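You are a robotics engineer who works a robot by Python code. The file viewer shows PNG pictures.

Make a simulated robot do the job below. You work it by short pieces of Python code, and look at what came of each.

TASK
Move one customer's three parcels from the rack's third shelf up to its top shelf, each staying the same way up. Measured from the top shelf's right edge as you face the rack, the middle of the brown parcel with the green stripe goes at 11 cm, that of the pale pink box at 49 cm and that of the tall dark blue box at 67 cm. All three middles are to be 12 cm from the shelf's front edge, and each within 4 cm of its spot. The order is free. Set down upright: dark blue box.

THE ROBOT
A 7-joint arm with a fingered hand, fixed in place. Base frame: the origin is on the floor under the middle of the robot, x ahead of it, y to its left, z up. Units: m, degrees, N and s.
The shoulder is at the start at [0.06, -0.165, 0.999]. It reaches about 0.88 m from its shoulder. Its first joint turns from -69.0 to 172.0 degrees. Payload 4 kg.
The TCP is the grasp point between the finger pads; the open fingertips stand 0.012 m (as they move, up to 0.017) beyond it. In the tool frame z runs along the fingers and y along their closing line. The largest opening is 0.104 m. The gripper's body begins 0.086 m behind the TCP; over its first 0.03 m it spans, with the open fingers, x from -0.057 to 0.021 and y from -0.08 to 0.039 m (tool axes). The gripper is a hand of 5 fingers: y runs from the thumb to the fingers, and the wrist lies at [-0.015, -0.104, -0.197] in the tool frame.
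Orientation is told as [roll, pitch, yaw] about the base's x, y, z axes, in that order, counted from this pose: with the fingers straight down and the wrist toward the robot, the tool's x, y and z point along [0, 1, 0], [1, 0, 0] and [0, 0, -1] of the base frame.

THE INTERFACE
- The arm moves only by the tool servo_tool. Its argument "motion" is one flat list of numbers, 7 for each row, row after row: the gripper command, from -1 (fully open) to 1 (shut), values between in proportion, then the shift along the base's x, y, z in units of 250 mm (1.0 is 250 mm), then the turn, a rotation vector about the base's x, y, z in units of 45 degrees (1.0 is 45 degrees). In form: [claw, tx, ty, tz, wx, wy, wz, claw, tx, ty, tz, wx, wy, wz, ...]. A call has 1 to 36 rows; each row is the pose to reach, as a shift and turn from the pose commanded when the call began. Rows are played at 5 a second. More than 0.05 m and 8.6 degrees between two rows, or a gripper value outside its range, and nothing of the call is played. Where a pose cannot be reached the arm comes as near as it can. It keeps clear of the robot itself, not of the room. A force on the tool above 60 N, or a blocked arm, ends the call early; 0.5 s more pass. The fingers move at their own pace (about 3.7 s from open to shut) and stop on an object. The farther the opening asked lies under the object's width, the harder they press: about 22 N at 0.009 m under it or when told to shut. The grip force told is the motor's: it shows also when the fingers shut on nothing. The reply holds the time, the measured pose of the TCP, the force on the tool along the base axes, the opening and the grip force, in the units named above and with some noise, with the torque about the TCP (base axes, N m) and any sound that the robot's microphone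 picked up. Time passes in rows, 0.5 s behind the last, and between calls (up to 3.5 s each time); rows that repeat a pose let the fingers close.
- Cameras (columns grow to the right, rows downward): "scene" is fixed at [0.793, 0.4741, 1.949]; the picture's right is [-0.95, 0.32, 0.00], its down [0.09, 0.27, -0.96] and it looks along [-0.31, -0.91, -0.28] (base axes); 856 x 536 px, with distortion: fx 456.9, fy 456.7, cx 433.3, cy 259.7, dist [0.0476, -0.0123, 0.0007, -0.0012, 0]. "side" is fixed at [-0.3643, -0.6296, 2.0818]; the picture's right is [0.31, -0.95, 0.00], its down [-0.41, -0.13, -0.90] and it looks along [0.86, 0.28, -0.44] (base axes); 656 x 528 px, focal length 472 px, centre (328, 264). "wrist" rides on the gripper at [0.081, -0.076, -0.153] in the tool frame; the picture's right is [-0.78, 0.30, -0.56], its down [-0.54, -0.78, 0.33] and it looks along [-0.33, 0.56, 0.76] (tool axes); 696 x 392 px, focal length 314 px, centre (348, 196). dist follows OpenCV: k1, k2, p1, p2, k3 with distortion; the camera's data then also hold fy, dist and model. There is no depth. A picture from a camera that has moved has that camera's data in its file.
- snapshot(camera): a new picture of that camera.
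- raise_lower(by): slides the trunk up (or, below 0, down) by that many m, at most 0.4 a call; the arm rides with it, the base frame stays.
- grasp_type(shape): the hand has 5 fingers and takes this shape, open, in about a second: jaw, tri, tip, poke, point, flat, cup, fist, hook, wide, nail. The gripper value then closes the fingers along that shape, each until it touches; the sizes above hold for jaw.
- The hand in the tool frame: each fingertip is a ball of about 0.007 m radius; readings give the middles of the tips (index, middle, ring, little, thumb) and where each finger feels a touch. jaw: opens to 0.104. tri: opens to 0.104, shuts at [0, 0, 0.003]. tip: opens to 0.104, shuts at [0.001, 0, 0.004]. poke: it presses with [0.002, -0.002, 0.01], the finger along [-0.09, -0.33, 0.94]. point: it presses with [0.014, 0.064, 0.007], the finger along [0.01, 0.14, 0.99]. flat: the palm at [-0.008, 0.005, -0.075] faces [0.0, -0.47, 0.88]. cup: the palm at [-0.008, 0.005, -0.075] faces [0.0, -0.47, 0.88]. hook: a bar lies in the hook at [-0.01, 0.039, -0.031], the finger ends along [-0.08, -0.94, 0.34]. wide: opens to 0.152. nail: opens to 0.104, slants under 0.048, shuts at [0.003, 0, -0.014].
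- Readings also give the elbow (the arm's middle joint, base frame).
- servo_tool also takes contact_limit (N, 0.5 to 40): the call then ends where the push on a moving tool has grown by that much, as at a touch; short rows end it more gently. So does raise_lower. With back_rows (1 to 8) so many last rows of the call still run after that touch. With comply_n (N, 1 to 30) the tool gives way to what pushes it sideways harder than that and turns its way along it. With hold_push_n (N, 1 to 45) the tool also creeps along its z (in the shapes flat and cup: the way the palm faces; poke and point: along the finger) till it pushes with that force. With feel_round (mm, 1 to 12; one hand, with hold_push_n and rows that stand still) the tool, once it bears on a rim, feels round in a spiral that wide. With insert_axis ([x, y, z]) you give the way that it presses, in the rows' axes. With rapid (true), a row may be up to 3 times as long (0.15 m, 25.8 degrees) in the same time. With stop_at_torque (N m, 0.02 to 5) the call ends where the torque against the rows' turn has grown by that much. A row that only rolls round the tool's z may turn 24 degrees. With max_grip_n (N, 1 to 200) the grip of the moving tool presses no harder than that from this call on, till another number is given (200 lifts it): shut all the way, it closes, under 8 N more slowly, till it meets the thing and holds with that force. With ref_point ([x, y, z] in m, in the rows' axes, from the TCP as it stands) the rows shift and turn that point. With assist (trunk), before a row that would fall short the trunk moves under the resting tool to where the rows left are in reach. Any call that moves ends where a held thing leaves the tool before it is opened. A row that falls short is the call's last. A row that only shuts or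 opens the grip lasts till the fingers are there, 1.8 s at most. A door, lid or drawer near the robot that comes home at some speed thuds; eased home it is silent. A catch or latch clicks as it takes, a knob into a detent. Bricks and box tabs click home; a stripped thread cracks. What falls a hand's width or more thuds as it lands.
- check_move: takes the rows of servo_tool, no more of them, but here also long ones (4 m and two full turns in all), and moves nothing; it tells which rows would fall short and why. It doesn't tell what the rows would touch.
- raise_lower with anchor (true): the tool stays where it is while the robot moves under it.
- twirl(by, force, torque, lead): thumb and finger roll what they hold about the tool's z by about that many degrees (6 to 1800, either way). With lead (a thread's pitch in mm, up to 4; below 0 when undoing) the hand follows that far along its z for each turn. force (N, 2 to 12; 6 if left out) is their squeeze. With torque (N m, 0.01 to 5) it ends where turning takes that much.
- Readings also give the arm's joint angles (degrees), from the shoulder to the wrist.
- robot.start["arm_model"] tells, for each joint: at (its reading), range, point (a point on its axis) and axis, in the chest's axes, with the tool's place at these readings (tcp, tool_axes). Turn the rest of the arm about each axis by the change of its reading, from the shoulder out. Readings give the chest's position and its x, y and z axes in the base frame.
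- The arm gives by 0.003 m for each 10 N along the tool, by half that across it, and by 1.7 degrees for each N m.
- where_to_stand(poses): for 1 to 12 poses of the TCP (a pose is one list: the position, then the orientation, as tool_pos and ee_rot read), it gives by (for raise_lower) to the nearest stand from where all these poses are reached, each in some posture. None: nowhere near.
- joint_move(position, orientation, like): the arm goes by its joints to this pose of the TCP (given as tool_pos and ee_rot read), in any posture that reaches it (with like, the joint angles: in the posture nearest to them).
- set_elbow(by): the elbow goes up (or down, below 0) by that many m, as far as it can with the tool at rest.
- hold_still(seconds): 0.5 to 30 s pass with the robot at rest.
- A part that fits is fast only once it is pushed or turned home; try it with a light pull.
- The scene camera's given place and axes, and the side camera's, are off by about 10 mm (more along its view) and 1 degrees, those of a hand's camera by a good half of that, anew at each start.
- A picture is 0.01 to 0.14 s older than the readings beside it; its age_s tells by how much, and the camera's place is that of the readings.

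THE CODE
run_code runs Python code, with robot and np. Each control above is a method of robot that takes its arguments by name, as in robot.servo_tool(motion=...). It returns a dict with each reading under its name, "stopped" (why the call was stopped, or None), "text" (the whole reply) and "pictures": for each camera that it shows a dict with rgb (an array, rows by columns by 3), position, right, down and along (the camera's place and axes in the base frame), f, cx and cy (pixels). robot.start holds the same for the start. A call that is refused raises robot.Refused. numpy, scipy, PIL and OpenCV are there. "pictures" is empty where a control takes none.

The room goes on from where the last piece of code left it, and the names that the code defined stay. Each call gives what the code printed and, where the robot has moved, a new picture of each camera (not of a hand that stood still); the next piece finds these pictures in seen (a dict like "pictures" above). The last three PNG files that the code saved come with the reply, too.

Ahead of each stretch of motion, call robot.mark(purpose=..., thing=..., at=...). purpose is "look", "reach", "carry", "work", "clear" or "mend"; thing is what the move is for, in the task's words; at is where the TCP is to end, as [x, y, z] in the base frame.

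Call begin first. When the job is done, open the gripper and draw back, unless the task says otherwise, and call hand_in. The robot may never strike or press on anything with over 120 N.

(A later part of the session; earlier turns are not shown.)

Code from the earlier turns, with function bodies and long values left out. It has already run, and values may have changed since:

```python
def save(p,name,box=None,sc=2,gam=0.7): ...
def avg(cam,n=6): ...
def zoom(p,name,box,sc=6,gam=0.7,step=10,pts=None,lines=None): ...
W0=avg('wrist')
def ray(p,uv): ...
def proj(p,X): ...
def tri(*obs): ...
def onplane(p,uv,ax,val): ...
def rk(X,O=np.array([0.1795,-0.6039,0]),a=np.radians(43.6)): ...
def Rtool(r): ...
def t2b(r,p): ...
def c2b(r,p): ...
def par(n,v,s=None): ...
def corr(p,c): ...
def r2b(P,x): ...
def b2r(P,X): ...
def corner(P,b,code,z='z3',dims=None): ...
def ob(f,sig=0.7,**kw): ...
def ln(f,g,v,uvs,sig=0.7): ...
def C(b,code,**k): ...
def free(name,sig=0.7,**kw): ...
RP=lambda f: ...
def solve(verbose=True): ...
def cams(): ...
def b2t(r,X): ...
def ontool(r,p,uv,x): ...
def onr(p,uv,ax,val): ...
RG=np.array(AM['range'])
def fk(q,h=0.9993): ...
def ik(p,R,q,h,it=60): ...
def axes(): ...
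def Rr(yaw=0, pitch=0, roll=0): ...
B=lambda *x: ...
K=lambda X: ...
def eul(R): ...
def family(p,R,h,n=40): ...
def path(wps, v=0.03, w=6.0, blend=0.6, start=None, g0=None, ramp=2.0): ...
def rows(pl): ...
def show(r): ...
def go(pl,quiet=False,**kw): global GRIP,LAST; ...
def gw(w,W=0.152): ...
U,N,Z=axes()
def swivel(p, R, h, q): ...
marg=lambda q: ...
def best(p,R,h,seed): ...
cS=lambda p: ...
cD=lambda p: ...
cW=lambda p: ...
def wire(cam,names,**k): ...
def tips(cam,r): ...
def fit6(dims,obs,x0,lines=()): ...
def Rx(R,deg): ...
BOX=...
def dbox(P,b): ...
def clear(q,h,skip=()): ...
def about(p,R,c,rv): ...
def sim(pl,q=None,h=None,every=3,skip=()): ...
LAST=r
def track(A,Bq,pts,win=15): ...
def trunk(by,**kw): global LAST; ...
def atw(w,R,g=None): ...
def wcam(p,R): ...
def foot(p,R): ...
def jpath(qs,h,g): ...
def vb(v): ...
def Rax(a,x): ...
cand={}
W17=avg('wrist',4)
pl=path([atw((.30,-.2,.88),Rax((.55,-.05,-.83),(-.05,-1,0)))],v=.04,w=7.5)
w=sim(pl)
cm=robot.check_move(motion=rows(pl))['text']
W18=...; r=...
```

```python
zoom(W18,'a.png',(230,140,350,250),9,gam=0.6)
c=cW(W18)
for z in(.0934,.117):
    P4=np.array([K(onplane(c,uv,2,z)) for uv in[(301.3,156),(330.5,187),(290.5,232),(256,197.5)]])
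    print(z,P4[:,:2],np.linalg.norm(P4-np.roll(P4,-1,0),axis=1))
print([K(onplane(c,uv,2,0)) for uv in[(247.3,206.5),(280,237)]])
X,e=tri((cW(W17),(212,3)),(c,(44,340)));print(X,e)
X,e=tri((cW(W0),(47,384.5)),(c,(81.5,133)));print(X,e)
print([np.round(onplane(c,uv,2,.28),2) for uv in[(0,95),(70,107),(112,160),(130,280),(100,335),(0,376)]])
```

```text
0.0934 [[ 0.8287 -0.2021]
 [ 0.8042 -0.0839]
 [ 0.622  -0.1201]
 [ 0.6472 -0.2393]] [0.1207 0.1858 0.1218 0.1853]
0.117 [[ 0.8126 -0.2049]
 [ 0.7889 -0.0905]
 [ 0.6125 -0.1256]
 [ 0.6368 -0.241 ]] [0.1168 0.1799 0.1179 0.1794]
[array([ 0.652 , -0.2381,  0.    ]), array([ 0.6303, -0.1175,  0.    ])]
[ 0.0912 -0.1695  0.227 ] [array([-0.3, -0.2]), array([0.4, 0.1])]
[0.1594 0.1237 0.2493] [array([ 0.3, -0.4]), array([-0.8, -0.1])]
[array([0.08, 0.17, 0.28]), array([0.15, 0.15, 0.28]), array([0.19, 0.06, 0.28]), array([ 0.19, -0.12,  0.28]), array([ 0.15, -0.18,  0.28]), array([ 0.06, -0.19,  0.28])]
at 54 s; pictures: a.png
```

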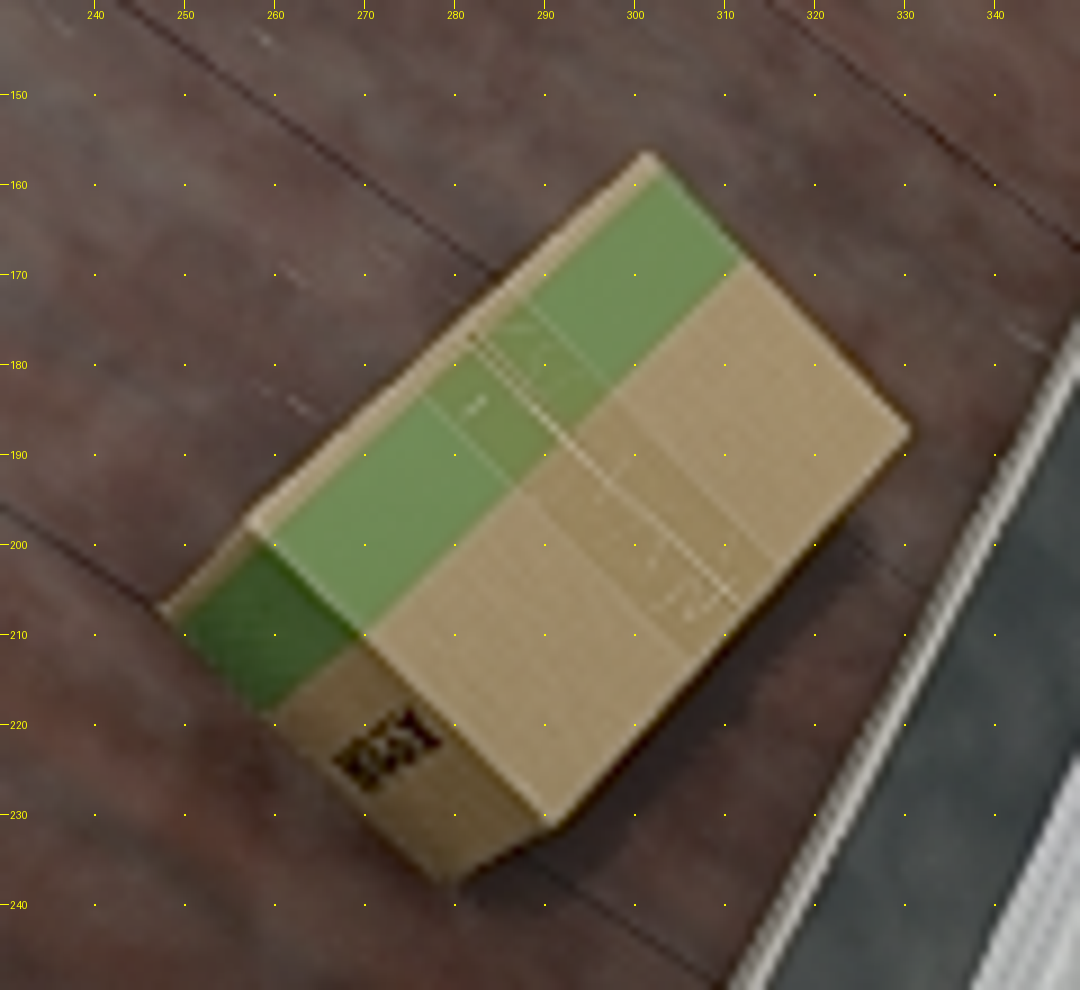

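```python
BOX['shelf1']=([0,0,0.05],[1.4,.5,0.26])
def basecl(q,h):
    p,R,pts,axs=fk(q,h); t=np.linspace(0,1,15)[:,None]
    Pp=np.vstack([pts[3]+(pts[5]-pts[3])*t,pts[5]+(p-pts[5])*t,[p+R@[.081,-.076,-.153]]])
    dxy=np.linalg.norm(np.maximum(0,np.abs(Pp[:,:2])-[.115,.10]),axis=1)-0.1
    return round(float((np.hypot(np.maximum(dxy,0),np.maximum(Pp[:,2]-.25,0))-.045).min()),3)
ps=[('g1',(.647,-.177,.047),Rr(79,28)),('mid',(.55,-.177,.15),Rr(85,60)),('stand',(.40,-.17,.17),Rr(95,90)),('tip',(.53,-.18,.15),Rr(95,120)),('end',(.615,-.19,.047),Rr(95,152)),('g2',(.54,-.18,.08),Rr(95,62))]
for h in(.505,.56,.62):
    q=np.array(LAST['joint angles']);print('h',h)
    for nm,pp,R in ps:
        q,e=ik(B(pp),R,q,h); print('  ',nm,np.round(q),round(e,4),np.round(K(fk(q,h)[2][3]),2),clear(q,h),basecl(q,h))
print(robot.where_to_stand(poses=[[float(v) for v in(*B(pp),*eul(R))] for nm,pp,R in ps])['text'])
for yaw in(0,15,30,60):
  for pitch in(55,62):
    q=best(B(.11,.035,1.797),Rr(yaw,pitch),1.415,[160,40,-110,40,100,-100,60]); print(yaw,pitch,None if q is None else (np.round(q),clear(q,1.415)))
```

```text
h 0.505
   g1 [ -7.  10. -33.  97. -57. -43. 143.] 0.0 [ 0.18 -0.38  0.17] (0.214, 'flange', 'shelf1') -0.045
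   mid [ -1.  22. -32. 131. -19. -90.  94.] 0.0 [ 0.15 -0.3   0.19] (0.198, 'flange', 'shelf1') -0.04
   stand [  -2.   38.  -26.  144.   -3. -113.   74.] 0.0045 [ 0.09 -0.25  0.23] (0.171, 'elbow', 'shelf1') 0.033
   tip [  10.  -13.  -24.  105.  -60. -114.   27.] 0.0 [ 0.34 -0.4   0.18] (0.199, 'flange', 'shelf1') -0.045
   end [  42.  -23.  -42.   22.  -37. -114.   55.] 0.0001 [ 0.48 -0.34  0.29] (0.214, 'flange', 'shelf1') 0.028
   g2 [-15.   8. -16. 124. -17. -66.  70.] 0.0 [ 0.15 -0.41  0.17] (0.188, 'flange', 'shelf1') -0.045
h 0.56
   g1 [-10.  -1. -21.  85. -73. -28. 150.] 0.0002 [ 0.21 -0.43  0.22] (0.214, 'flange', 'shelf1') -0.045
   mid [ -9.  15. -26. 124. -24. -76.  90.] 0.0 [ 0.15 -0.37  0.23] (0.198, 'flange', 'shelf1') -0.041
   stand [ -13.   30.  -21.  138.  -13. -101.   68.] 0.0 [ 0.07 -0.31  0.27] (0.187, 'flange', 'shelf1') 0.033
   tip [  10.   -5.  -30.  100.  -50. -114.   39.] 0.0002 [ 0.31 -0.37  0.23] (0.199, 'flange', 'shelf1') -0.045
   end [  48.  -23.  -90.   11.   17. -105.   68.] 0.0209 [ 0.49 -0.34  0.35] (0.217, 'flange', 'shelf1') 0.079
   g2 [ 32.  46. -86. 115. -10. -73. 138.] 0.0 [ 0.16 -0.14  0.35] (0.109, 'elbow', 'shelf1') 0.021
h 0.62
   g1 [ -5.  -0. -24.  70. -90. -28. 172.] 0.0031 [ 0.22 -0.41  0.28] (0.214, 'flange', 'shelf1') -0.045
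   mid [-12.  12. -25. 114. -28. -65.  93.] 0.0 [ 0.14 -0.39  0.29] (0.198, 'flange', 'shelf1') -0.001
   stand [-17.  28. -22. 129. -17. -89.  71.] 0.0 [ 0.06 -0.34  0.33] (0.187, 'flange', 'shelf1') 0.048
   tip [  15.    5.  -42.   91.  -32. -115.   57.] 0.0 [ 0.29 -0.31  0.3 ] (0.199, 'flange', 'shelf1') 0.001
   end [ 44. -23. -90.   8.  15. -98.  71.] 0.0504 [ 0.48 -0.35  0.4 ] (0.221, 'flange', 'shelf1') 0.099
   g2 [ 23.  42. -79. 104. -17. -66. 137.] 0.0 [ 0.15 -0.17  0.38] (0.147, 'elbow', 'shelf1') 0.017
by: None
0 55 None
0 62 None
15 55 None
15 62 None
30 55 None
30 62 None
60 55 None
60 62 None
at 54 s; pictures: scene, wrist, side
```

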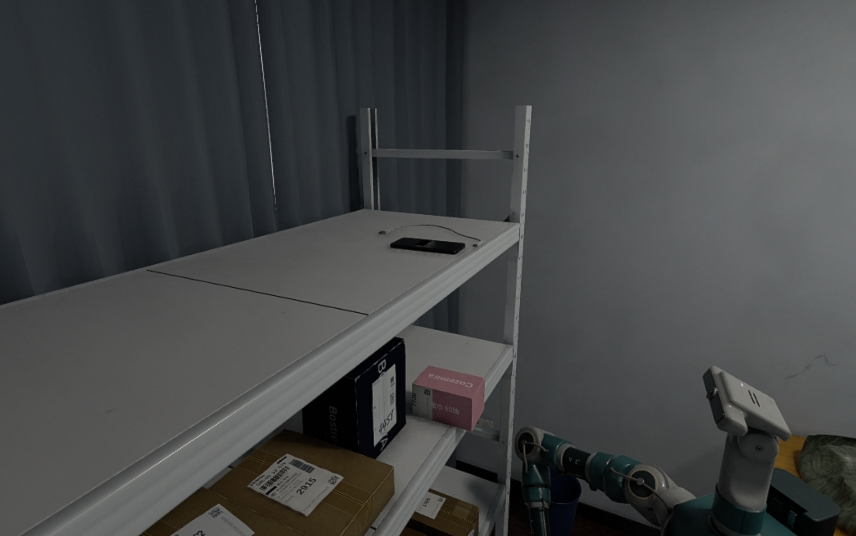

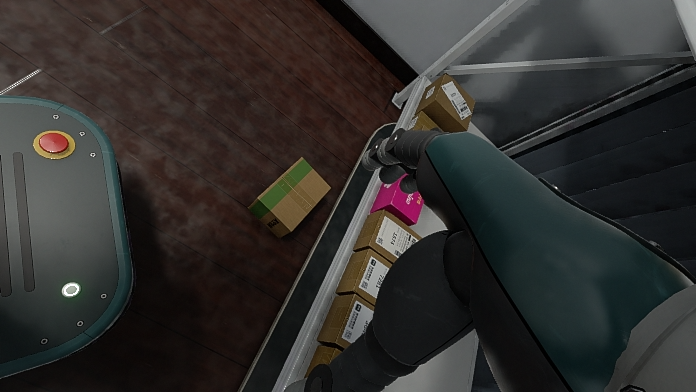

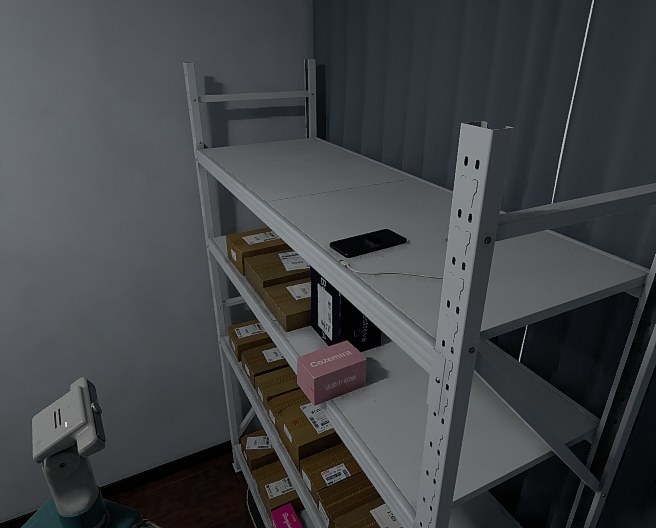

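```python
pz,Rz,PZ,AZ=fk(np.zeros(7),0)
SH=PZ[1];WZ=PZ[5]; WRT=Rz.T@(WZ-pz)
def rot(a,t):
    c,s=np.cos(t),np.sin(t);Kx=np.array([[0,-a[2],a[1]],[a[2],0,-a[0]],[-a[1],a[0],0]]);return np.eye(3)+s*Kx+(1-c)*Kx@Kx
T4=np.radians(np.linspace(7.2,146,300)); W4z=np.array([PZ[3]+rot(AZ[3],t)@(WZ-PZ[3])-SH for t in T4]); D4z=np.linalg.norm(W4z,axis=1)
print(D4z[[0,5,10,20,40,-1]],WRT)
def pk1(a,p,q):
    p=p-a*(a@p);q=q-a*(a@q);return np.arctan2(a@np.cross(p,q),p@q)
def dec(R,a1,a2,a3):
    p=a3;q=R@a3;c=a1@a2
    al=(c*(a2@p)-a1@q)/(c*c-1);be=(c*(a1@q)-a2@p)/(c*c-1);cr=np.cross(a1,a2);g2=max(0,(1-al*al-be*be-2*al*be*c)/(cr@cr));o=[]
    for sg in(1,-1):
        z=al*a1+be*a2+sg*np.sqrt(g2)*cr;t2=pk1(a2,p,z);t1=pk1(a1,z,q);t3=pk1(a3,a2,rot(a2,-t2)@rot(a1,-t1)@R@a2);o.append(np.degrees([t1,t2,t3]))
    return o
def allik(p,R,h,step=10):
    w=p+R@WRT-SH-[0,0,h];d=np.linalg.norm(w)
    if d>D4z.max() or d<D4z[-1]:return []
    i0=int(np.argmax(D4z));t4=np.interp(d,D4z[i0:][::-1],T4[i0:][::-1]);R4=rot(AZ[3],t4);w0=PZ[3]+R4@(WZ-PZ[3])-SH
    w=w/d;w0/=np.linalg.norm(w0);cr=np.cross(w0,w);Ra=rot(cr/np.linalg.norm(cr),np.arccos(np.clip(w0@w,-1,1)));o=[]
    for ps_ in np.radians(np.arange(0,360,step)):
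        Rs=rot(w,ps_)@Ra
        A=[a for a in dec(Rs,*AZ[:3]) if (a>=RG[:3,0]).all() and (a<=RG[:3,1]).all()]
        if not A:continue
        for b in dec((Rs@R4).T@R@Rz.T,*AZ[4:]):
            for a in A:
                q=np.r_[a,np.degrees(t4),b]
                if marg(q)>=0:o.append(q)
    return o
def report(nm,p,R,h,n=6,low=False,skip=()):
    Q=[q for q in allik(p,R,h) if q[5]<0 or abs(q[4])>20]
    Q=[q for q in Q if clear(q,h,skip)[0]>0.005 and (not low or basecl(q,h)>0.0)]
    A=sorted([q for q in Q if q[5]<0],key=lambda q:q[2]) or Q
    print(nm,'h',h,len(Q),'wrist dist %.3f'%np.linalg.norm(p+R@WRT-SH-[0,0,h]))
    for i in np.unique(np.linspace(0,len(A)-1,n).astype(int)) if A else []:
        q=A[i];print('    ',np.round(q),np.round(K(fk(q,h)[2][3]),2),clear(q,h,skip),basecl(q,h) if low else '')
for nm,pp,R in ps: report(nm,B(pp),R,.56,4,True)
for yaw in(0,30,60,-30):
  for pitch in(50,62): report('top %d %d'%(yaw,pitch),B(.11,.035,1.797),Rr(yaw,pitch),1.415,3)
```

```text
[0.6612 0.661  0.6606 0.6589 0.6523 0.2319] [-0.0149 -0.1045 -0.1973]
g1 h 0.56 9 wrist dist 0.514
     [  61.   12. -141.   85.   -9.  -87. -143.] [ 0.39 -0.15  0.38] (0.131, 'elbow', 'shelf1') 0.042
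     [  56.   17. -132.   85.  -16.  -85. -150.] [ 0.36 -0.15  0.37] (0.12, 'elbow', 'shelf1') 0.042
     [  51.   21. -123.   85.  -22.  -83. -156.] [ 0.32 -0.15  0.35] (0.117, 'elbow', 'shelf1') 0.042
     [  38.   26. -102.   85.  -34.  -76. -169.] [ 0.27 -0.17  0.31] (0.118, 'elbow', 'shelf1') 0.025
mid h 0.56 10 wrist dist 0.348
     [  90.   23. -146.  124.   19.  -83. -168.] [ 0.36 -0.08  0.54] (0.198, 'flange', 'shelf1') 0.053
     [  57.   44. -106.  124.    3.  -90.  156.] [ 0.22 -0.09  0.42] (0.114, 'elbow', 'shelf1') 0.053
     [ 33.  44. -79. 124.  -5. -90. 138.] [ 0.17 -0.14  0.35] (0.107, 'elbow', 'shelf1') 0.049
     [  5.  32. -45. 124. -17. -84. 112.] [ 0.13 -0.25  0.27] (0.172, 'elbow', 'shelf1') 0.007
stand h 0.56 13 wrist dist 0.273
     [  89.   48. -140.  138.   26.  -90.  148.] [ 0.22 -0.06  0.54] (0.15, 'elbow', 'post') 0.048
     [  46.   61.  -92.  138.   14. -100.  121.] [ 0.11 -0.1   0.43] (0.098, 'elbow', 'post') 0.048
     [   2.   49.  -41.  138.   -1. -103.   92.] [ 0.07 -0.2   0.33] (0.139, 'elbow', 'post') 0.048
     [-15.  26. -18. 138. -15. -99.  63.] [ 0.08 -0.34  0.26] (0.187, 'flange', 'shelf1') 0.021
tip h 0.56 10 wrist dist 0.457
     [  95.    4. -140.  100.   78.  -86.  129.] [ 0.46 -0.15  0.57] (0.199, 'flange', 'shelf1') 0.149
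     [  90.    9. -133.  100.   72.  -93.  127.] [ 0.44 -0.13  0.55] (0.199, 'flange', 'shelf1') 0.149
     [  84.   14. -125.  100.   65. -100.  124.] [ 0.41 -0.12  0.51] (0.199, 'flange', 'shelf1') 0.149
     [  70.   20. -108.  100.   50. -114.  115.] [ 0.37 -0.11  0.44] (0.142, 'elbow', 'shelf1') 0.149
end h 0.56 0 wrist dist 0.687
g2 h 0.56 6 wrist dist 0.390
     [  68.   37. -130.  115.   -1.  -76.  168.] [ 0.27 -0.08  0.45] (0.135, 'elbow', 'shelf1') 0.025
     [  59.   42. -119.  115.   -3.  -76.  160.] [ 0.23 -0.09  0.42] (0.117, 'elbow', 'shelf1') 0.025
     [ 37.  47. -92. 115.  -9. -74. 142.] [ 0.17 -0.12  0.36] (0.11, 'elbow', 'shelf1') 0.022
     [ 15.  43. -64. 115. -14. -71. 124.] [ 0.12 -0.19  0.31] (0.125, 'elbow', 'shelf1') 0.01
top 0 50 h 1.415 18 wrist dist 0.600
     [ 130.   21.    6.   57.  -85. -111.   46.] [ 0.3  -0.15  1.63] (0.081, 'elbow', 'beam4') 
     [ 137.    4.   40.   57. -119.  -92.   50.] [ 0.36 -0.21  1.67] (0.135, 'flange', 'post') 
     [ 152.   -6.   76.   57. -156.  -79.   64.] [ 0.34 -0.3   1.72] (0.135, 'flange', 'post') 
top 0 62 h 1.415 18 wrist dist 0.638
     [ 139.   20.   11.   37.  -95. -114.   48.] [ 0.28 -0.18  1.67] (0.105, 'elbow', 'beam4') 
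     [ 145.    9.   48.   37. -131. -102.   53.] [ 0.31 -0.22  1.7 ] (0.129, 'flange', 'post') 
     [168.   7. 122.  37. 156. -96.  78.] [ 0.24 -0.3   1.74] (0.129, 'flange', 'post') 
top 30 50 h 1.415 28 wrist dist 0.592
     [ 136.   22.   12.   60.  -70. -113.   25.] [ 0.28 -0.16  1.65] (0.09, 'elbow', 'beam4') 
     [142.   9.  37.  60. -96. -98.  23.] [ 0.32 -0.21  1.69] (0.091, 'flange', 'post') 
     [ 167.   -4.   90.   60. -150.  -73.   39.] [ 0.28 -0.34  1.75] (0.092, 'flange', 'post') 
top 30 62 h 1.415 23 wrist dist 0.625
     [ 141.   21.   13.   45.  -79. -113.   24.] [ 0.26 -0.18  1.67] (0.092, 'flange', 'post') 
     [ 146.   11.   40.   45. -106. -101.   24.] [ 0.29 -0.22  1.7 ] (0.092, 'flange', 'post') 
     [ 166.    3.   94.   45. -161.  -85.   40.] [ 0.26 -0.31  1.74] (0.092, 'flange', 'post') 
top 60 50 h 1.415 24 wrist dist 0.618
     [ 21. 144.   3.  49. 122. -90.  54.] [ 0.03 -0.31  1.68] (0.039, 'flange', 'post') 
     [  12.  130.   45.   49.   86. -106.   58.] [ 0.02 -0.24  1.64] (0.039, 'flange', 'post') 
     [ 168.    8.   80.   49. -123.  -89.   10.] [ 0.22 -0.3   1.74] (0.039, 'flange', 'post') 
top 60 62 h 1.415 21 wrist dist 0.639
     [  10.  144.   15.   37.  110. -101.   44.] [ 0.07 -0.28  1.69] (0.046, 'flange', 'post') 
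     [   4.  136.   48.   37.   82. -111.   45.] [ 0.07 -0.24  1.67] (0.046, 'flange', 'post') 
     [ 169.   12.   87.   37. -137.  -93.   12.] [ 0.21 -0.29  1.74] (0.046, 'flange', 'post') 
top -30 50 h 1.415 22 wrist dist 0.639
     [ 132.   18.   11.   37. -109. -113.   74.] [ 0.31 -0.16  1.65] (0.084, 'fore', 'beam4') 
     [ 141.    6.   57.   37. -154. -101.   85.] [ 0.33 -0.21  1.68] (0.124, 'fore', 'beam4') 
     [ 166.   10.  140.   37.  126. -108.  112.] [ 0.25 -0.28  1.73] (0.147, 'flange', 'beam4') 
top -30 62 h 1.415 0 wrist dist 0.675
at 54 s; pictures: none, as the robot has not moved
```

```python
def Rtd(yaw,tilt=0):
    # top-down; yaw 90: fingers toward the rack, 180: fingers to the left; tilt>0 swings tool z toward the fingers' side (to palm down)
    return Rx(Rr(yaw,90),-tilt)
print(K(B(0,0,0)+Rtd(90,90)[:,2]),K(B(0,0,0)+Rtd(90,90)[:,1]))
for h in(.53,):
    report('R1 grasp',B(.722,-.162,.08),Rtd(259),h,4,True)
    report('R1 40',B(.74,-.24,.10),Rtd(259,-40),h,4,True)
    report('R1 75',B(.745,-.285,.077),Rtd(259,-75),h,4,True)
    report('R1 g2',B(.742,-.265,.10),Rtd(79,7),h,4,True)
    report('R2 grasp',B(.722,-.162,.08),Rtd(79),h,4,True)
    report('R2 turned',B(.76,-.18,.08),Rtd(170),h,4,True)
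    report('R2 rolled',B(.65,-.19,.085),Rtd(170,60),h,4,True)
    report('R2 g2',B(.655,-.19,.10),Rtd(170,7),h,4,True)
```

```text
[-0.  1. -0.] [-0.  0.  1.]
R1 grasp h 0.53 12 wrist dist 0.648
     [  73.  -23.  117.   30.  -84.  -86. -138.] [ 0.52 -0.26  0.43] (0.007, 'wrist', 'shelf1') 0.187
     [  75.  -22.  127.   30.  -94.  -84. -138.] [ 0.52 -0.25  0.44] (0.007, 'wrist', 'shelf1') 0.197
     [  77.  -20.  138.   30. -103.  -81. -137.] [ 0.52 -0.25  0.45] (0.007, 'wrist', 'shelf1') 0.206
R1 40 h 0.53 26 wrist dist 0.588
     [  91.  -13. -140.   61.  118.  -50.  -60.] [ 0.52 -0.23  0.52] (0.227, 'wrist', 'shelf1') 0.182
     [  75.   -3. -107.   61.   81.  -70.  -56.] [ 0.48 -0.19  0.44] (0.188, 'elbow', 'shelf1') 0.182
     [ 55.  -3. -73.  61.  49. -89. -65.] [ 0.45 -0.22  0.34] (0.176, 'elbow', 'shelf1') 0.113
     [  36.  -18.  -32.   61.    3. -100.  -88.] [ 0.45 -0.33  0.28] (0.226, 'wrist', 'shelf1') 0.01
R1 75 h 0.53 0 wrist dist 0.641
R1 g2 h 0.53 19 wrist dist 0.580
     [  85.  -21. -136.   64.   79.  -84.  148.] [ 0.54 -0.27  0.49] (0.274, 'elbow', 'shelf1') 0.176
     [  72.  -12. -114.   64.   53.  -99.  142.] [ 0.51 -0.24  0.42] (0.218, 'elbow', 'shelf1') 0.165
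     [  57.   -9.  -91.   64.   25. -109.  129.] [ 0.47 -0.25  0.35] (0.21, 'elbow', 'shelf1') 0.112
     [  37.  -14.  -60.   64.  -17. -111.  106.] [ 0.44 -0.32  0.28] (0.244, 'elbow', 'shelf1') 0.008
R2 grasp h 0.53 21 wrist dist 0.576
     [  89.  -10. -143.   66.   83.  -67.  141.] [ 0.51 -0.21  0.51] (0.178, 'flange', 'shelf1') 0.226
     [  77.    0. -119.   66.   59.  -83.  135.] [ 0.47 -0.17  0.44] (0.178, 'flange', 'shelf1') 0.208
     [ 57.   4. -84.  66.  26. -98. 119.] [ 0.42 -0.19  0.34] (0.155, 'elbow', 'shelf1') 0.124
     [  37.   -4.  -49.   66.  -12. -101.   97.] [ 0.41 -0.27  0.27] (0.178, 'flange', 'shelf1') 0.02
R2 turned h 0.53 22 wrist dist 0.541
     [  91.    5. -143.   77.   36.  -17.   94.] [ 0.45 -0.14  0.52] (0.133, 'flange', 'shelf1') 0.219
     [  77.   17. -117.   77.   47.  -30.   57.] [ 0.39 -0.11  0.45] (0.13, 'wrist', 'shelf1') 0.211
     [ 52.  20. -76.  77.  39. -48.  28.] [ 0.34 -0.14  0.33] (0.108, 'elbow', 'shelf1') 0.135
     [ 31.   7. -39.  77.  24. -61.   1.] [ 0.34 -0.24  0.25] (0.121, 'wrist', 'shelf1') 0.018
R2 rolled h 0.53 19 wrist dist 0.514
     [  65.   23. -147.   85.  -67.  -85.  155.] [ 0.33 -0.11  0.38] (0.1, 'elbow', 'shelf1') 0.057
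     [  55.   33. -127.   85.  -80.  -71.  151.] [ 0.27 -0.11  0.35] (0.086, 'elbow', 'shelf1') 0.057
     [  32.   39.  -90.   85. -103.  -51.  151.] [ 0.19 -0.15  0.3 ] (0.092, 'elbow', 'shelf1') 0.057
     [   9.   33.  -54.   85. -136.  -32.  167.] [ 0.14 -0.23  0.24] (0.156, 'elbow', 'shelf1') 0.034
R2 g2 h 0.53 18 wrist dist 0.437
     [  94.   22. -144.  104.   -2.  -33.  119.] [ 0.37 -0.09  0.54] (0.146, 'flange', 'shelf1') 0.123
     [  74.   37. -115.  104.   16.  -36.   76.] [ 0.28 -0.07  0.44] (0.124, 'elbow', 'shelf1') 0.123
     [ 45.  39. -77. 104.  25. -45.  41.] [ 0.22 -0.11  0.34] (0.087, 'elbow', 'shelf1') 0.119
     [ 15.  22. -35. 104.  25. -59.   4.] [ 0.21 -0.24  0.23] (0.135, 'wrist', 'shelf1') 0.027
at 54 s; pictures: none, as the robot has not moved
```

```python
Rg=Rtd(79); g1=B(.722,-.162,.081)
dh=LAST['chest position'][2]-0.53
pl=path([(B(.715,-.175,.081+0.085+dh),Rg,gw(.145))],v=.04,w=7.5); w=sim(pl)
cm=robot.check_move(motion=rows(pl))['text']; print(cm[:200])
assert w>0.01 and cm.startswith('every')
robot.mark(purpose='mend',thing='brown parcel with the green stripe',at=[float(v) for v in g1])
r=go(pl,True)
assert not r['stopped'] and K(r['elbow'])[1]<-0.10
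r=trunk(-0.39)
assert not r['stopped']
W19=avg('wrist',3); r19=r
r=trunk(-(dh-0.39)); r20=r
W20=avg('wrist',4)
zoom(W19,'a.png',(0,0,696,392),2.4,step=20,gam=0.6)
zoom(W20,'b.png',(0,0,696,392),2.4,step=20,gam=0.6)
```

```text
0 [  46.   70. -105.  121.   13.  -26.   45.] e0.0000 tcp [ 0.397 -0.224  0.68 ] elb [ 0.07 -0.11  1.08] (0.075, 'elbow', 'post') (0.163, 'shelf2')
3 [ 43.  62. -94. 124.  10. -47.  65.] e0.0000 tcp [ 0.46  -0.214  0.706] elb [ 0.1  -0.11  1.05] (0.072, 'elbow', 'shelf2') (0.152, 'shelf2')
6 [ 44.  49. -86. 122.  12. -72.  81.] e0.0000 tcp [ 0.53  -0.203  0.735] elb [ 0.17 -0.11  1.  ] (0.05, 'elbow', 'shelf2') (0.122, 'shelf2')
9 [ 46.  33. -80. 113.  16. -93.  93.] e0.0000 tcp [ 0.599 -0.193  0.763] elb [ 0.26 -0.12  0.97] (0.057, 'elbow', 'shelf2') (0.1, 'shelf2')
12 [  50.   16.  -73.   96.   17. -108.  104.] e0.0000 tcp [ 0.669 -0.182  0.792] elb [ 0.35 -0.16  0.97] (0.089, 'elbow', 'shelf2') (0.09, 'shelf2')
15 [  54.    5.  -69.   79.   17. -114.  111.] e0.0000 tcp [ 0.715 -0.175  0.811] elb [ 0.41 -0.19  0.98] (0.12, 'elbow', 'shelf2') (0.086, 'shelf2')
every row is in reach
fingertips at the last pose, as now bent (base frame): [[0.605, -0.032, 0.817], [0.591, -0.041, 0.816], [0.577, -0.052, 0.819], [0.562, -0.056, 0.84], [0.519, 0.084, 0.817]]
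t 58.4 tcp [ 0.7132 -0.1726  0.8125] F [0.2, -0.3, 0.4] T [0.0, -0.01, -0.01] w 0.1443 0.0 q [54.3, 6.0, -70.0, 80.8, 17.8, -114.4, 112.0]
time: 63.7
tool_pos: [0.5581, 0.0248, 0.4209]
ee_rot: [0.1, 0.1, -55.7]
contact_force: [0.5, 0.3, 0.6]
torque: [-0.01, 0.0, -0.01]
grip_width: 0.1443
grip_force: 0.0
shape: wide
fingertips: [[0.006, 0.0784, -0.011], [-0.0113, 0.08, -0.0106], [-0.0275, 0.0803, -0.0131], [-0.0454, 0.0751, -0.0352], [0.0003, -0.0798, -0.0125]]
joint angles: [54.9, 6.2, -70.8, 80.8, 18.8, -114.1, 112.6]
elbow: [0.3422, -0.1835, 0.5949]
trunk travel left (down, up): [-0.28, 0.63]
chest position: [0.0013, -0.0007, 0.7873]
chest axes: [[1.0, 0.0, -0.0028], [0.0, 1.0, 0.0009], [0.0028, -0.0009, 1.0]]
  rack tcp [ 0.713  -0.1751  0.4209] elbow [ 0.4131 -0.1817  0.5949]
time: 67.4
tool_pos: [0.5576, 0.0247, 0.1666]
ee_rot: [0.1, 0.1, -55.7]
contact_force: [0.7, 0.4, 0.4]
torque: [0.02, 0.02, 0.02]
grip_width: 0.1443
grip_force: 0.1
shape: wide
fingertips: [[0.006, 0.0784, -0.011], [-0.0113, 0.08, -0.0106], [-0.0275, 0.0803, -0.0131], [-0.0454, 0.0751, -0.0352], [0.0003, -0.0798, -0.0125]]
joint angles: [55.0, 6.2, -70.8, 80.6, 18.9, -114.0, 112.6]
elbow: [0.3414, -0.1836, 0.3408]
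trunk travel left (down, up): [-0.025, 0.885]
chest position: [0.0008, -0.0009, 0.5311]
chest axes: [[1.0, 0.0, -0.0028], [0.0, 1.0, 0.0009], [0.0028, -0.0009, 1.0]]
  rack tcp [ 0.7126 -0.1754  0.1666] elbow [ 0.4124 -0.1822  0.3408]
at 67 s; pictures: scene, wrist, side, a.png, b.png
```

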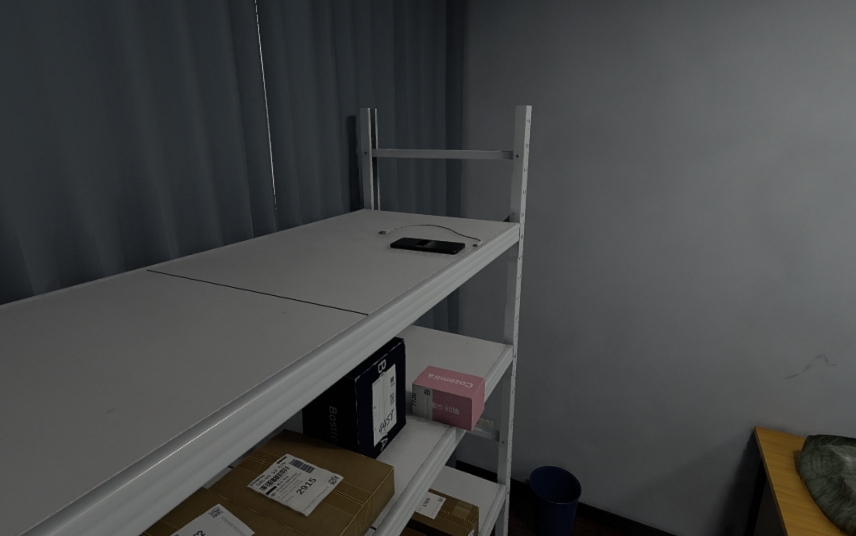

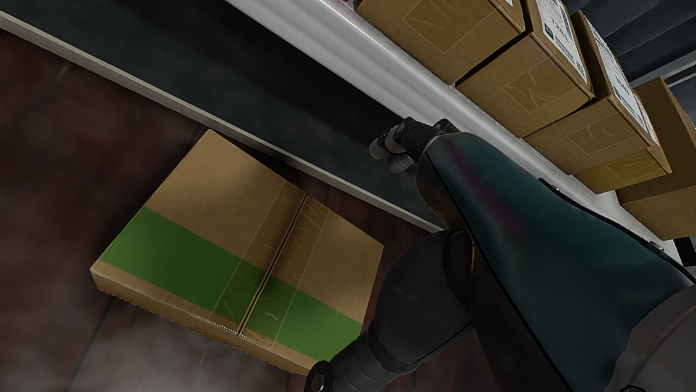

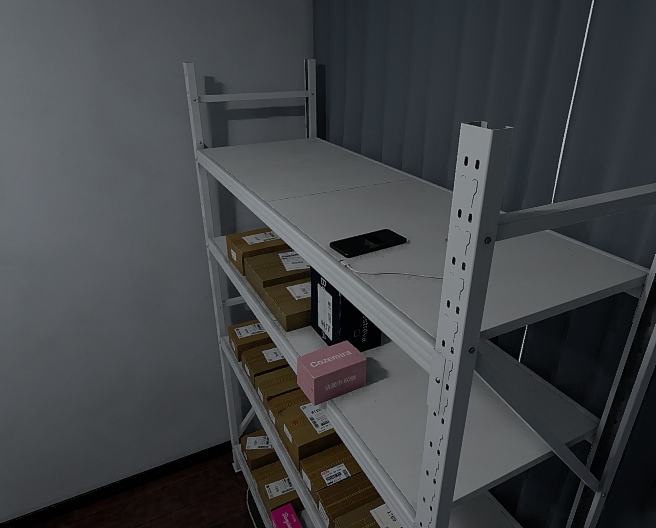

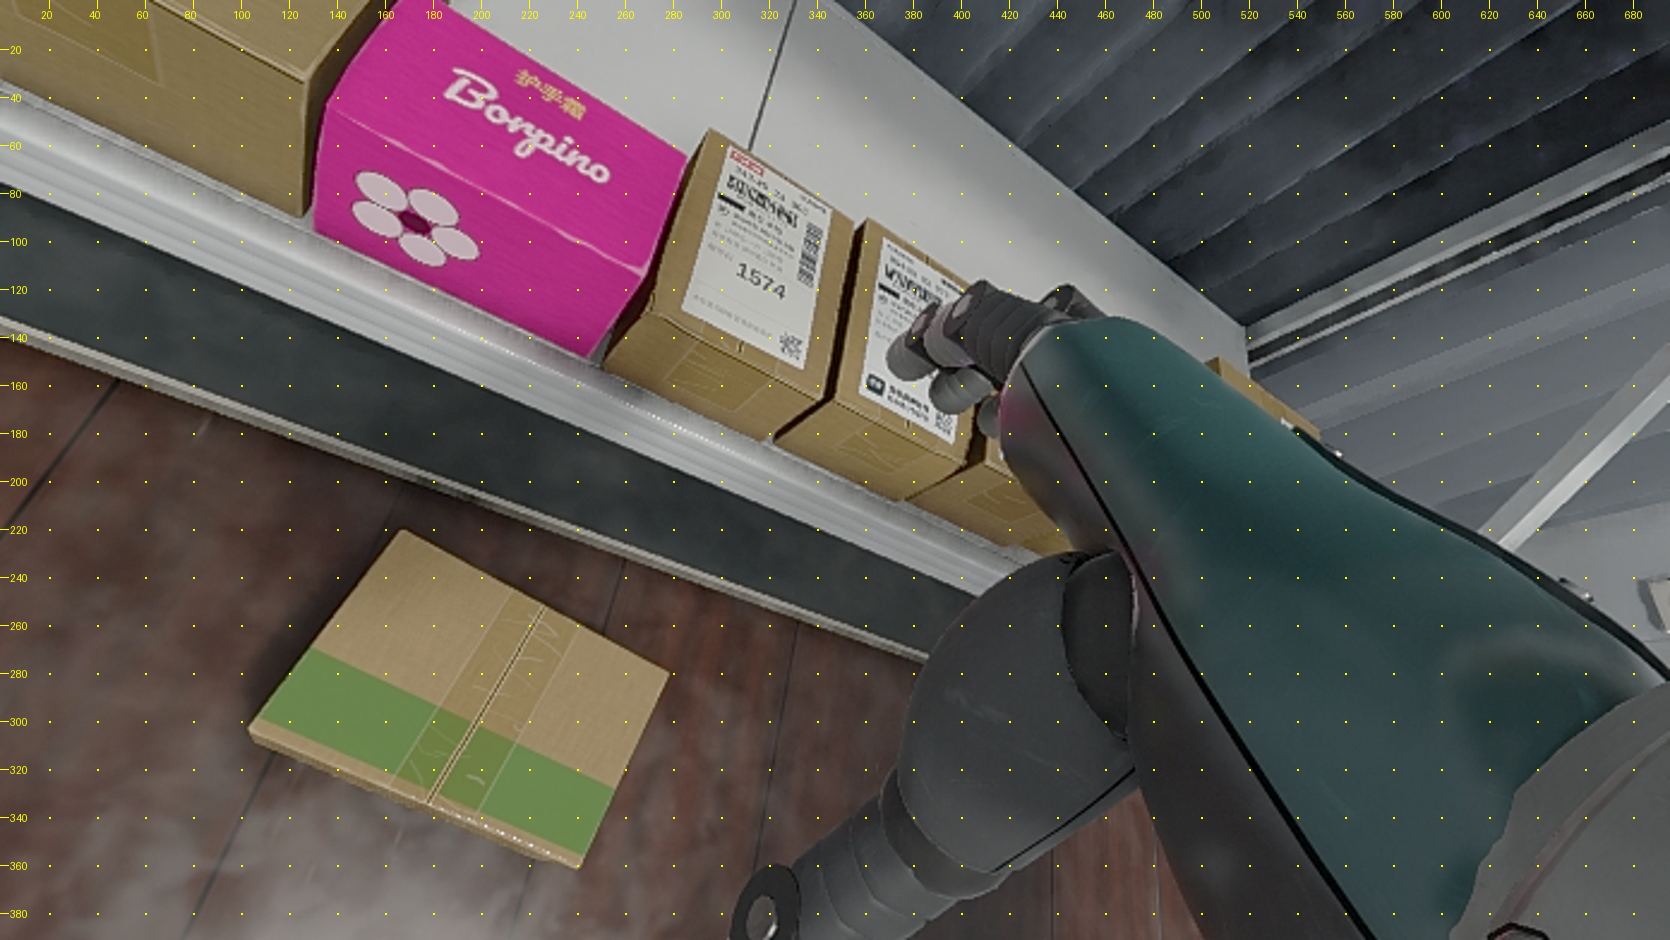

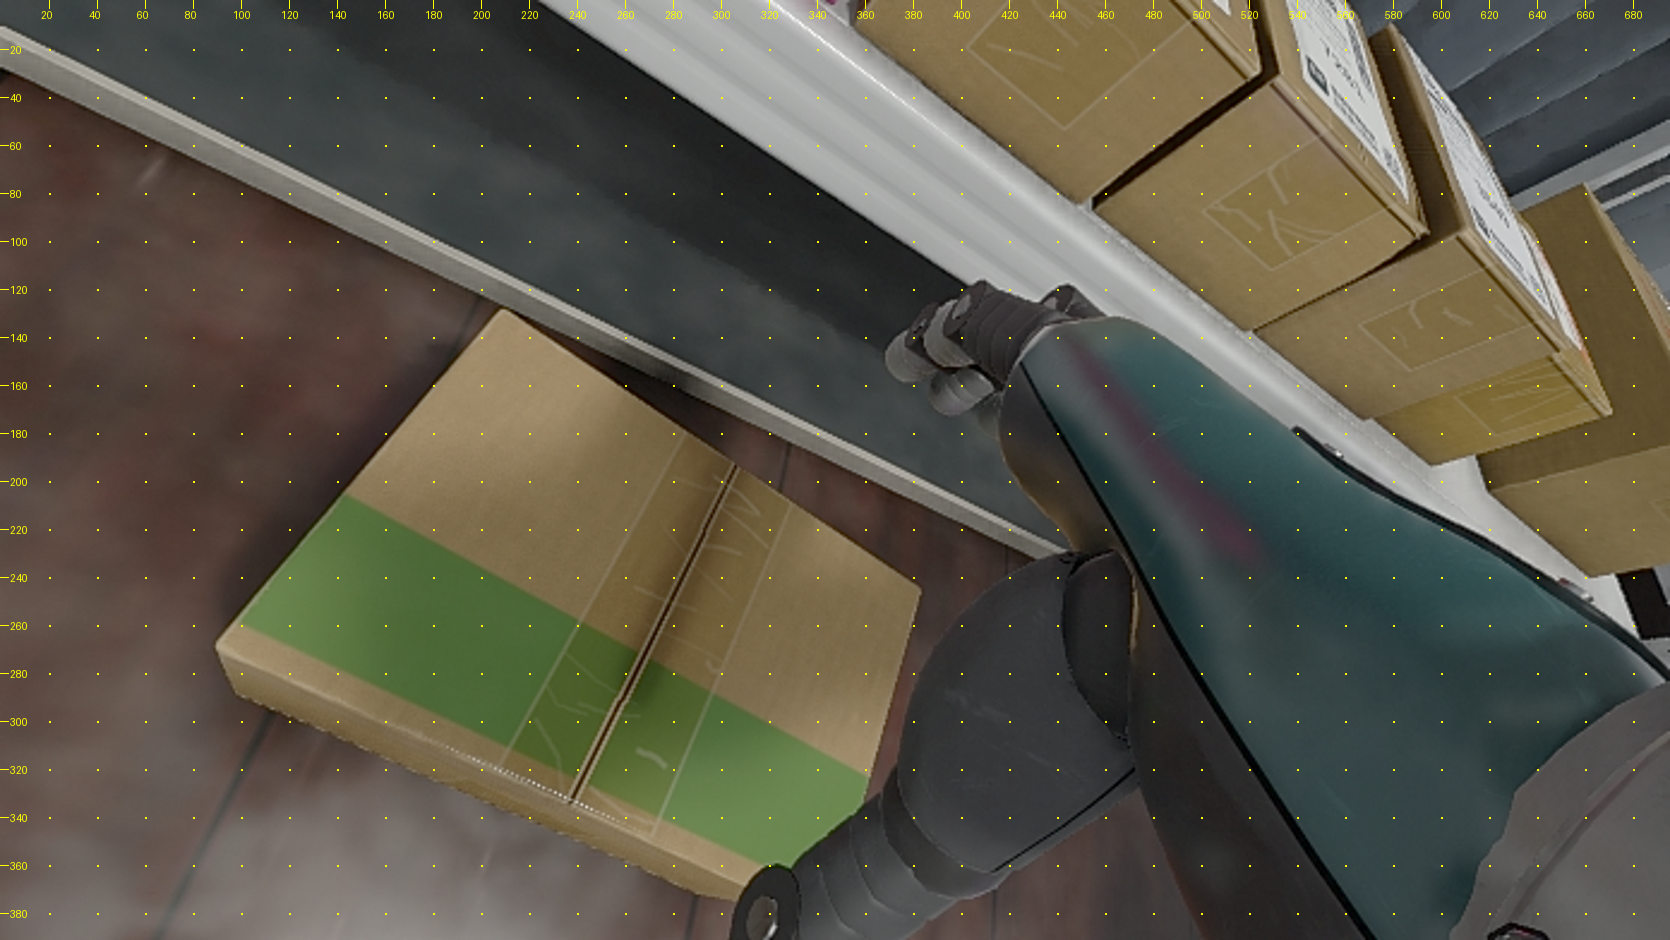

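```python
a,b=cW(W19),cW(W20)
for u1,u2 in[((166.5,219.5),(208.5,127)),((278.5,280),(383.5,245)),((102,303),(89,268))]:
    X,e=tri((a,u1),(b,u2));print(K(X),e)
dm=(.1807,.1171,.0934)
x=fit6(dm,[(a,'TBL',(166.5,219.5)),(a,'TBR',(278.5,280)),(a,'TFL',(102,303)),(a,'TFR',(241,361.5)),(b,'TBL',(208.5,127)),(b,'TBR',(383.5,245)),(b,'TFL',(89,268)),(b,'BFL',(97.5,289))],[.72,-.16,.047])
xb=x
g1=B(x[0]+.002,x[1]+.0004,.0805); Rg=Rtd(90-np.degrees(x[5]))
def rollpose(cu,cn,yaw,phi,tilt):
    yv=Rtd(yaw)[:,1]; piv=B(cu,cn,0)-.0585*yv; f=np.radians(phi)
    return piv+yv*(.0585*np.cos(f)-.0805*np.sin(f))+Z*(.0585*np.sin(f)+.0805*np.cos(f)),Rtd(yaw,tilt),None
wp=[(g1,Rg,None),(B(.735,-.185,.095),Rtd(105),None),(B(.76,-.19,.092),Rtd(160),None)]+[rollpose(.765,-.19,170,f,f*63/66) for f in(0,15,30,45,56,66)]
pl=path(wp,v=.03,w=7.5); print(len(pl)); sim(pl); print(robot.check_move(motion=rows(pl))['text'])
```

```text
[ 0.8052 -0.0872  0.097 ] [array([0.6, 0.2]), array([-1. , -0.5])]
[ 0.6282 -0.1238  0.0976] [array([-0., -0.]), array([0. , 0.1])]
[ 0.8296 -0.2026  0.0889] [array([ 1.1, -0.4]), array([-2.3,  0.7])]
centre [ 0.7277 -0.164   0.0514] rot(u,n,z) [-0.3143  0.4806 11.4969] rms 0.9308817940223147
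  BFL [ 0.8275 -0.2037  0.0041]
  BFR [ 0.6505 -0.2397  0.0057]
  BBL [ 0.8042 -0.0889  0.0036]
  BBR [ 0.6271 -0.1249  0.0052]
26
0 [  55.    5.  -71.   78.   19. -112.  112.] e0.0000 tcp [ 0.716 -0.174  0.159] elb [ 0.42 -0.19  0.34] (0.146, 'elbow', 'shelf1') (0.085, 'shelf1')
3 [  52.    3.  -74.   66.   16. -100.  112.] e0.0000 tcp [ 0.729 -0.166  0.088] elb [ 0.42 -0.21  0.32] (0.156, 'elbow', 'shelf1') (0.076, 'shelf1')
6 [ 52.   8. -79.  76.  16. -92. 101.] e0.0000 tcp [ 0.734 -0.181  0.092] elb [ 0.4  -0.18  0.33] (0.138, 'elbow', 'shelf1') (0.087, 'shelf1')
9 [ 54.  14. -82.  82.  19. -79.  86.] e0.0000 tcp [ 0.743 -0.187  0.094] elb [ 0.38 -0.16  0.34] (0.124, 'elbow', 'shelf1') (0.092, 'shelf1')
12 [ 57.  18. -85.  83.  25. -63.  68.] e0.0000 tcp [ 0.753 -0.189  0.093] elb [ 0.36 -0.14  0.35] (0.114, 'elbow', 'shelf1') (0.102, 'shelf1')
15 [ 60.  20. -90.  80.  37. -46.  45.] e0.0000 tcp [ 0.762 -0.19   0.085] elb [ 0.36 -0.13  0.37] (0.108, 'elbow', 'shelf1') (0.122, 'shelf1')
18 [ 48.  31. -83.  93.   8. -34.  57.] e0.0000 tcp [ 0.735 -0.195  0.095] elb [ 0.27 -0.13  0.33] (0.091, 'elbow', 'shelf1') (0.134, 'shelf1')
21 [ 14.  31. -52.  96. -41. -13.  74.] e0.0000 tcp [ 0.696 -0.202  0.098] elb [ 0.17 -0.22  0.24] (0.144, 'elbow', 'shelf1') (0.145, 'shelf1')
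24 [-10.  -1.  -5.  85. -56.  38.  52.] e0.0000 tcp [ 0.661 -0.208  0.088] elb [ 0.21 -0.43  0.19] (0.177, 'flange', 'shelf1') (0.155, 'shelf1')
25 [-10.  -2.  -3.  83. -54.  41.  50.] e0.0000 tcp [ 0.658 -0.209  0.086] elb [ 0.21 -0.43  0.19] (0.177, 'flange', 'shelf1') (0.156, 'shelf1')
every row is in reach
fingertips at the last pose, as now bent (base frame): [[0.513, 0.028, 0.163], [0.524, 0.015, 0.163], [0.531, 0.0, 0.164], [0.523, -0.027, 0.17], [0.457, -0.019, 0.021]]
at 67 s; pictures: scene, wrist, side
```

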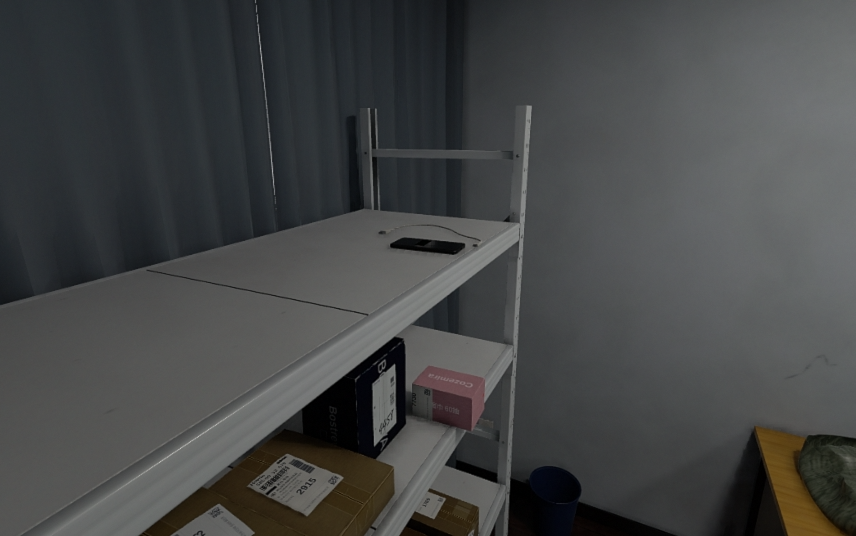

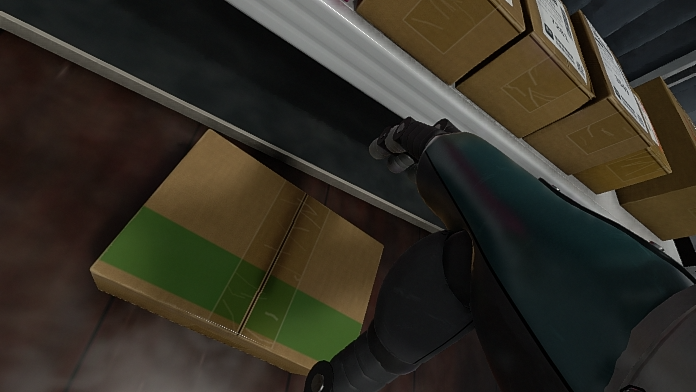

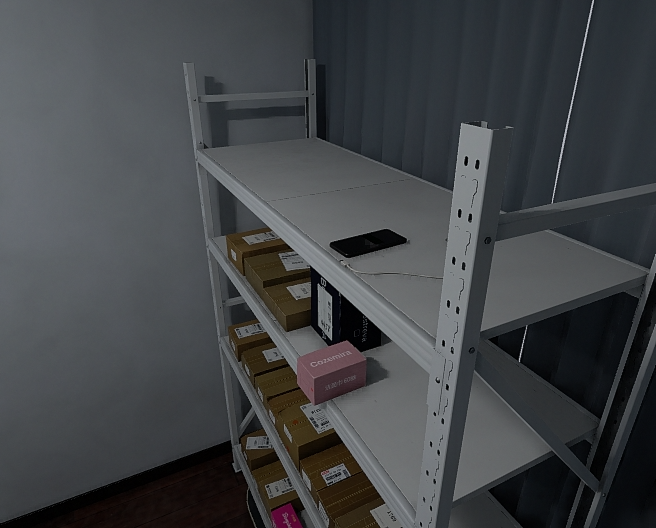

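```python
g1=B(.7285,-.1635,.081)
pl=path([(g1+0.03*Z,Rg,gw(.148)),(g1,Rg,gw(.148))],v=.022); pl+=[(g1,Rg,gw(.148))]+[(g1,Rg,gw(.09))]*5
r=go(pl); r21=r; W21=avg('wrist',3)
assert not r['stopped'] and r['grip_width']>0.11
pe=rollpose(.765,-.195,170,0,0)
pl=path([(g1+0.016*Z,Rg,None)],v=.008); pl+=[pl[-1]]*2
r=go(pl); r22=r; W22=avg('wrist',3)
zoom(W21,'a.png',(0,0,696,392),2,step=20,gam=0.6)
zoom(W22,'b.png',(0,0,696,392),2,step=20,gam=0.6)
```

```text
time: 71.0
tool_pos: [0.5772, 0.0256, 0.0841]
ee_rot: [0.2, -0.4, -55.9]
contact_force: [0.2, -3.0, 5.4]
mean force: [0.41, -2.49, 2.66]
torque: [-0.03, -0.17, 0.23]
grip_width: 0.1156
grip_force: 22.2
shape: wide
fingertips: [[0.0061, 0.0668, -0.0016], [-0.0114, 0.0646, 0.0015], [-0.0276, 0.0651, -0.0026], [-0.0435, 0.0538, -0.0178], [-0.0002, -0.0666, -0.0021]]
touch: [[0.007, 0.0603, -0.0113], [-0.0112, 0.0609, 0.0008], [-0.0284, 0.0599, -0.0058], -, [0.0003, -0.0601, -0.0122]]
joint angles: [50.7, 2.5, -73.0, 65.9, 14.3, -101.0, 112.8]
elbow: [0.3256, -0.1595, 0.317]
joints allow a turn about the tool's z of: [50.0, -110.0]
trunk travel left (down, up): [-0.025, 0.885]
chest position: [0.0004, -0.0009, 0.5311]
chest axes: [[1.0, -0.0001, -0.0021], [0.0001, 1.0, 0.0009], [0.0021, -0.0009, 1.0]]
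  rack tcp [ 0.727  -0.1621  0.0841] elbow [ 0.4184 -0.2104  0.317 ]
time: 73.0
tool_pos: [0.5757, 0.0269, 0.099]
ee_rot: [0.0, 0.1, -56.2]
contact_force: [-0.2, 0.3, -9.0]
mean force: [-0.02, 0.03, -8.36]
torque: [-0.02, 0.04, -0.02]
grip_width: 0.1149
grip_force: 21.7
shape: wide
fingertips: [[0.0068, 0.0655, -0.0013], [-0.0108, 0.0642, 0.0011], [-0.0284, 0.0646, -0.0013], [-0.0428, 0.0555, -0.0185], [0.0001, -0.0669, -0.0019]]
touch: [[0.0074, 0.0603, -0.0104], [-0.0108, 0.0607, 0.001], [-0.0279, 0.0599, -0.0049], -, [0.0008, -0.0609, -0.0111]]
joint angles: [52.1, 3.0, -73.1, 67.8, 16.2, -103.1, 113.1]
elbow: [0.3312, -0.1617, 0.3257]
joints allow a turn about the tool's z of: [50.0, -110.0]
trunk travel left (down, up): [-0.025, 0.885]
chest position: [0.0013, -0.0008, 0.5306]
chest axes: [[1.0, -0.0001, -0.0038], [0.0001, 1.0, 0.0008], [0.0038, -0.0008, 1.0]]
  rack tcp [ 0.7269 -0.1641  0.099 ] elbow [ 0.4208 -0.2049  0.3257]
at 73 s; pictures: scene, wrist, side, a.png, b.png
```

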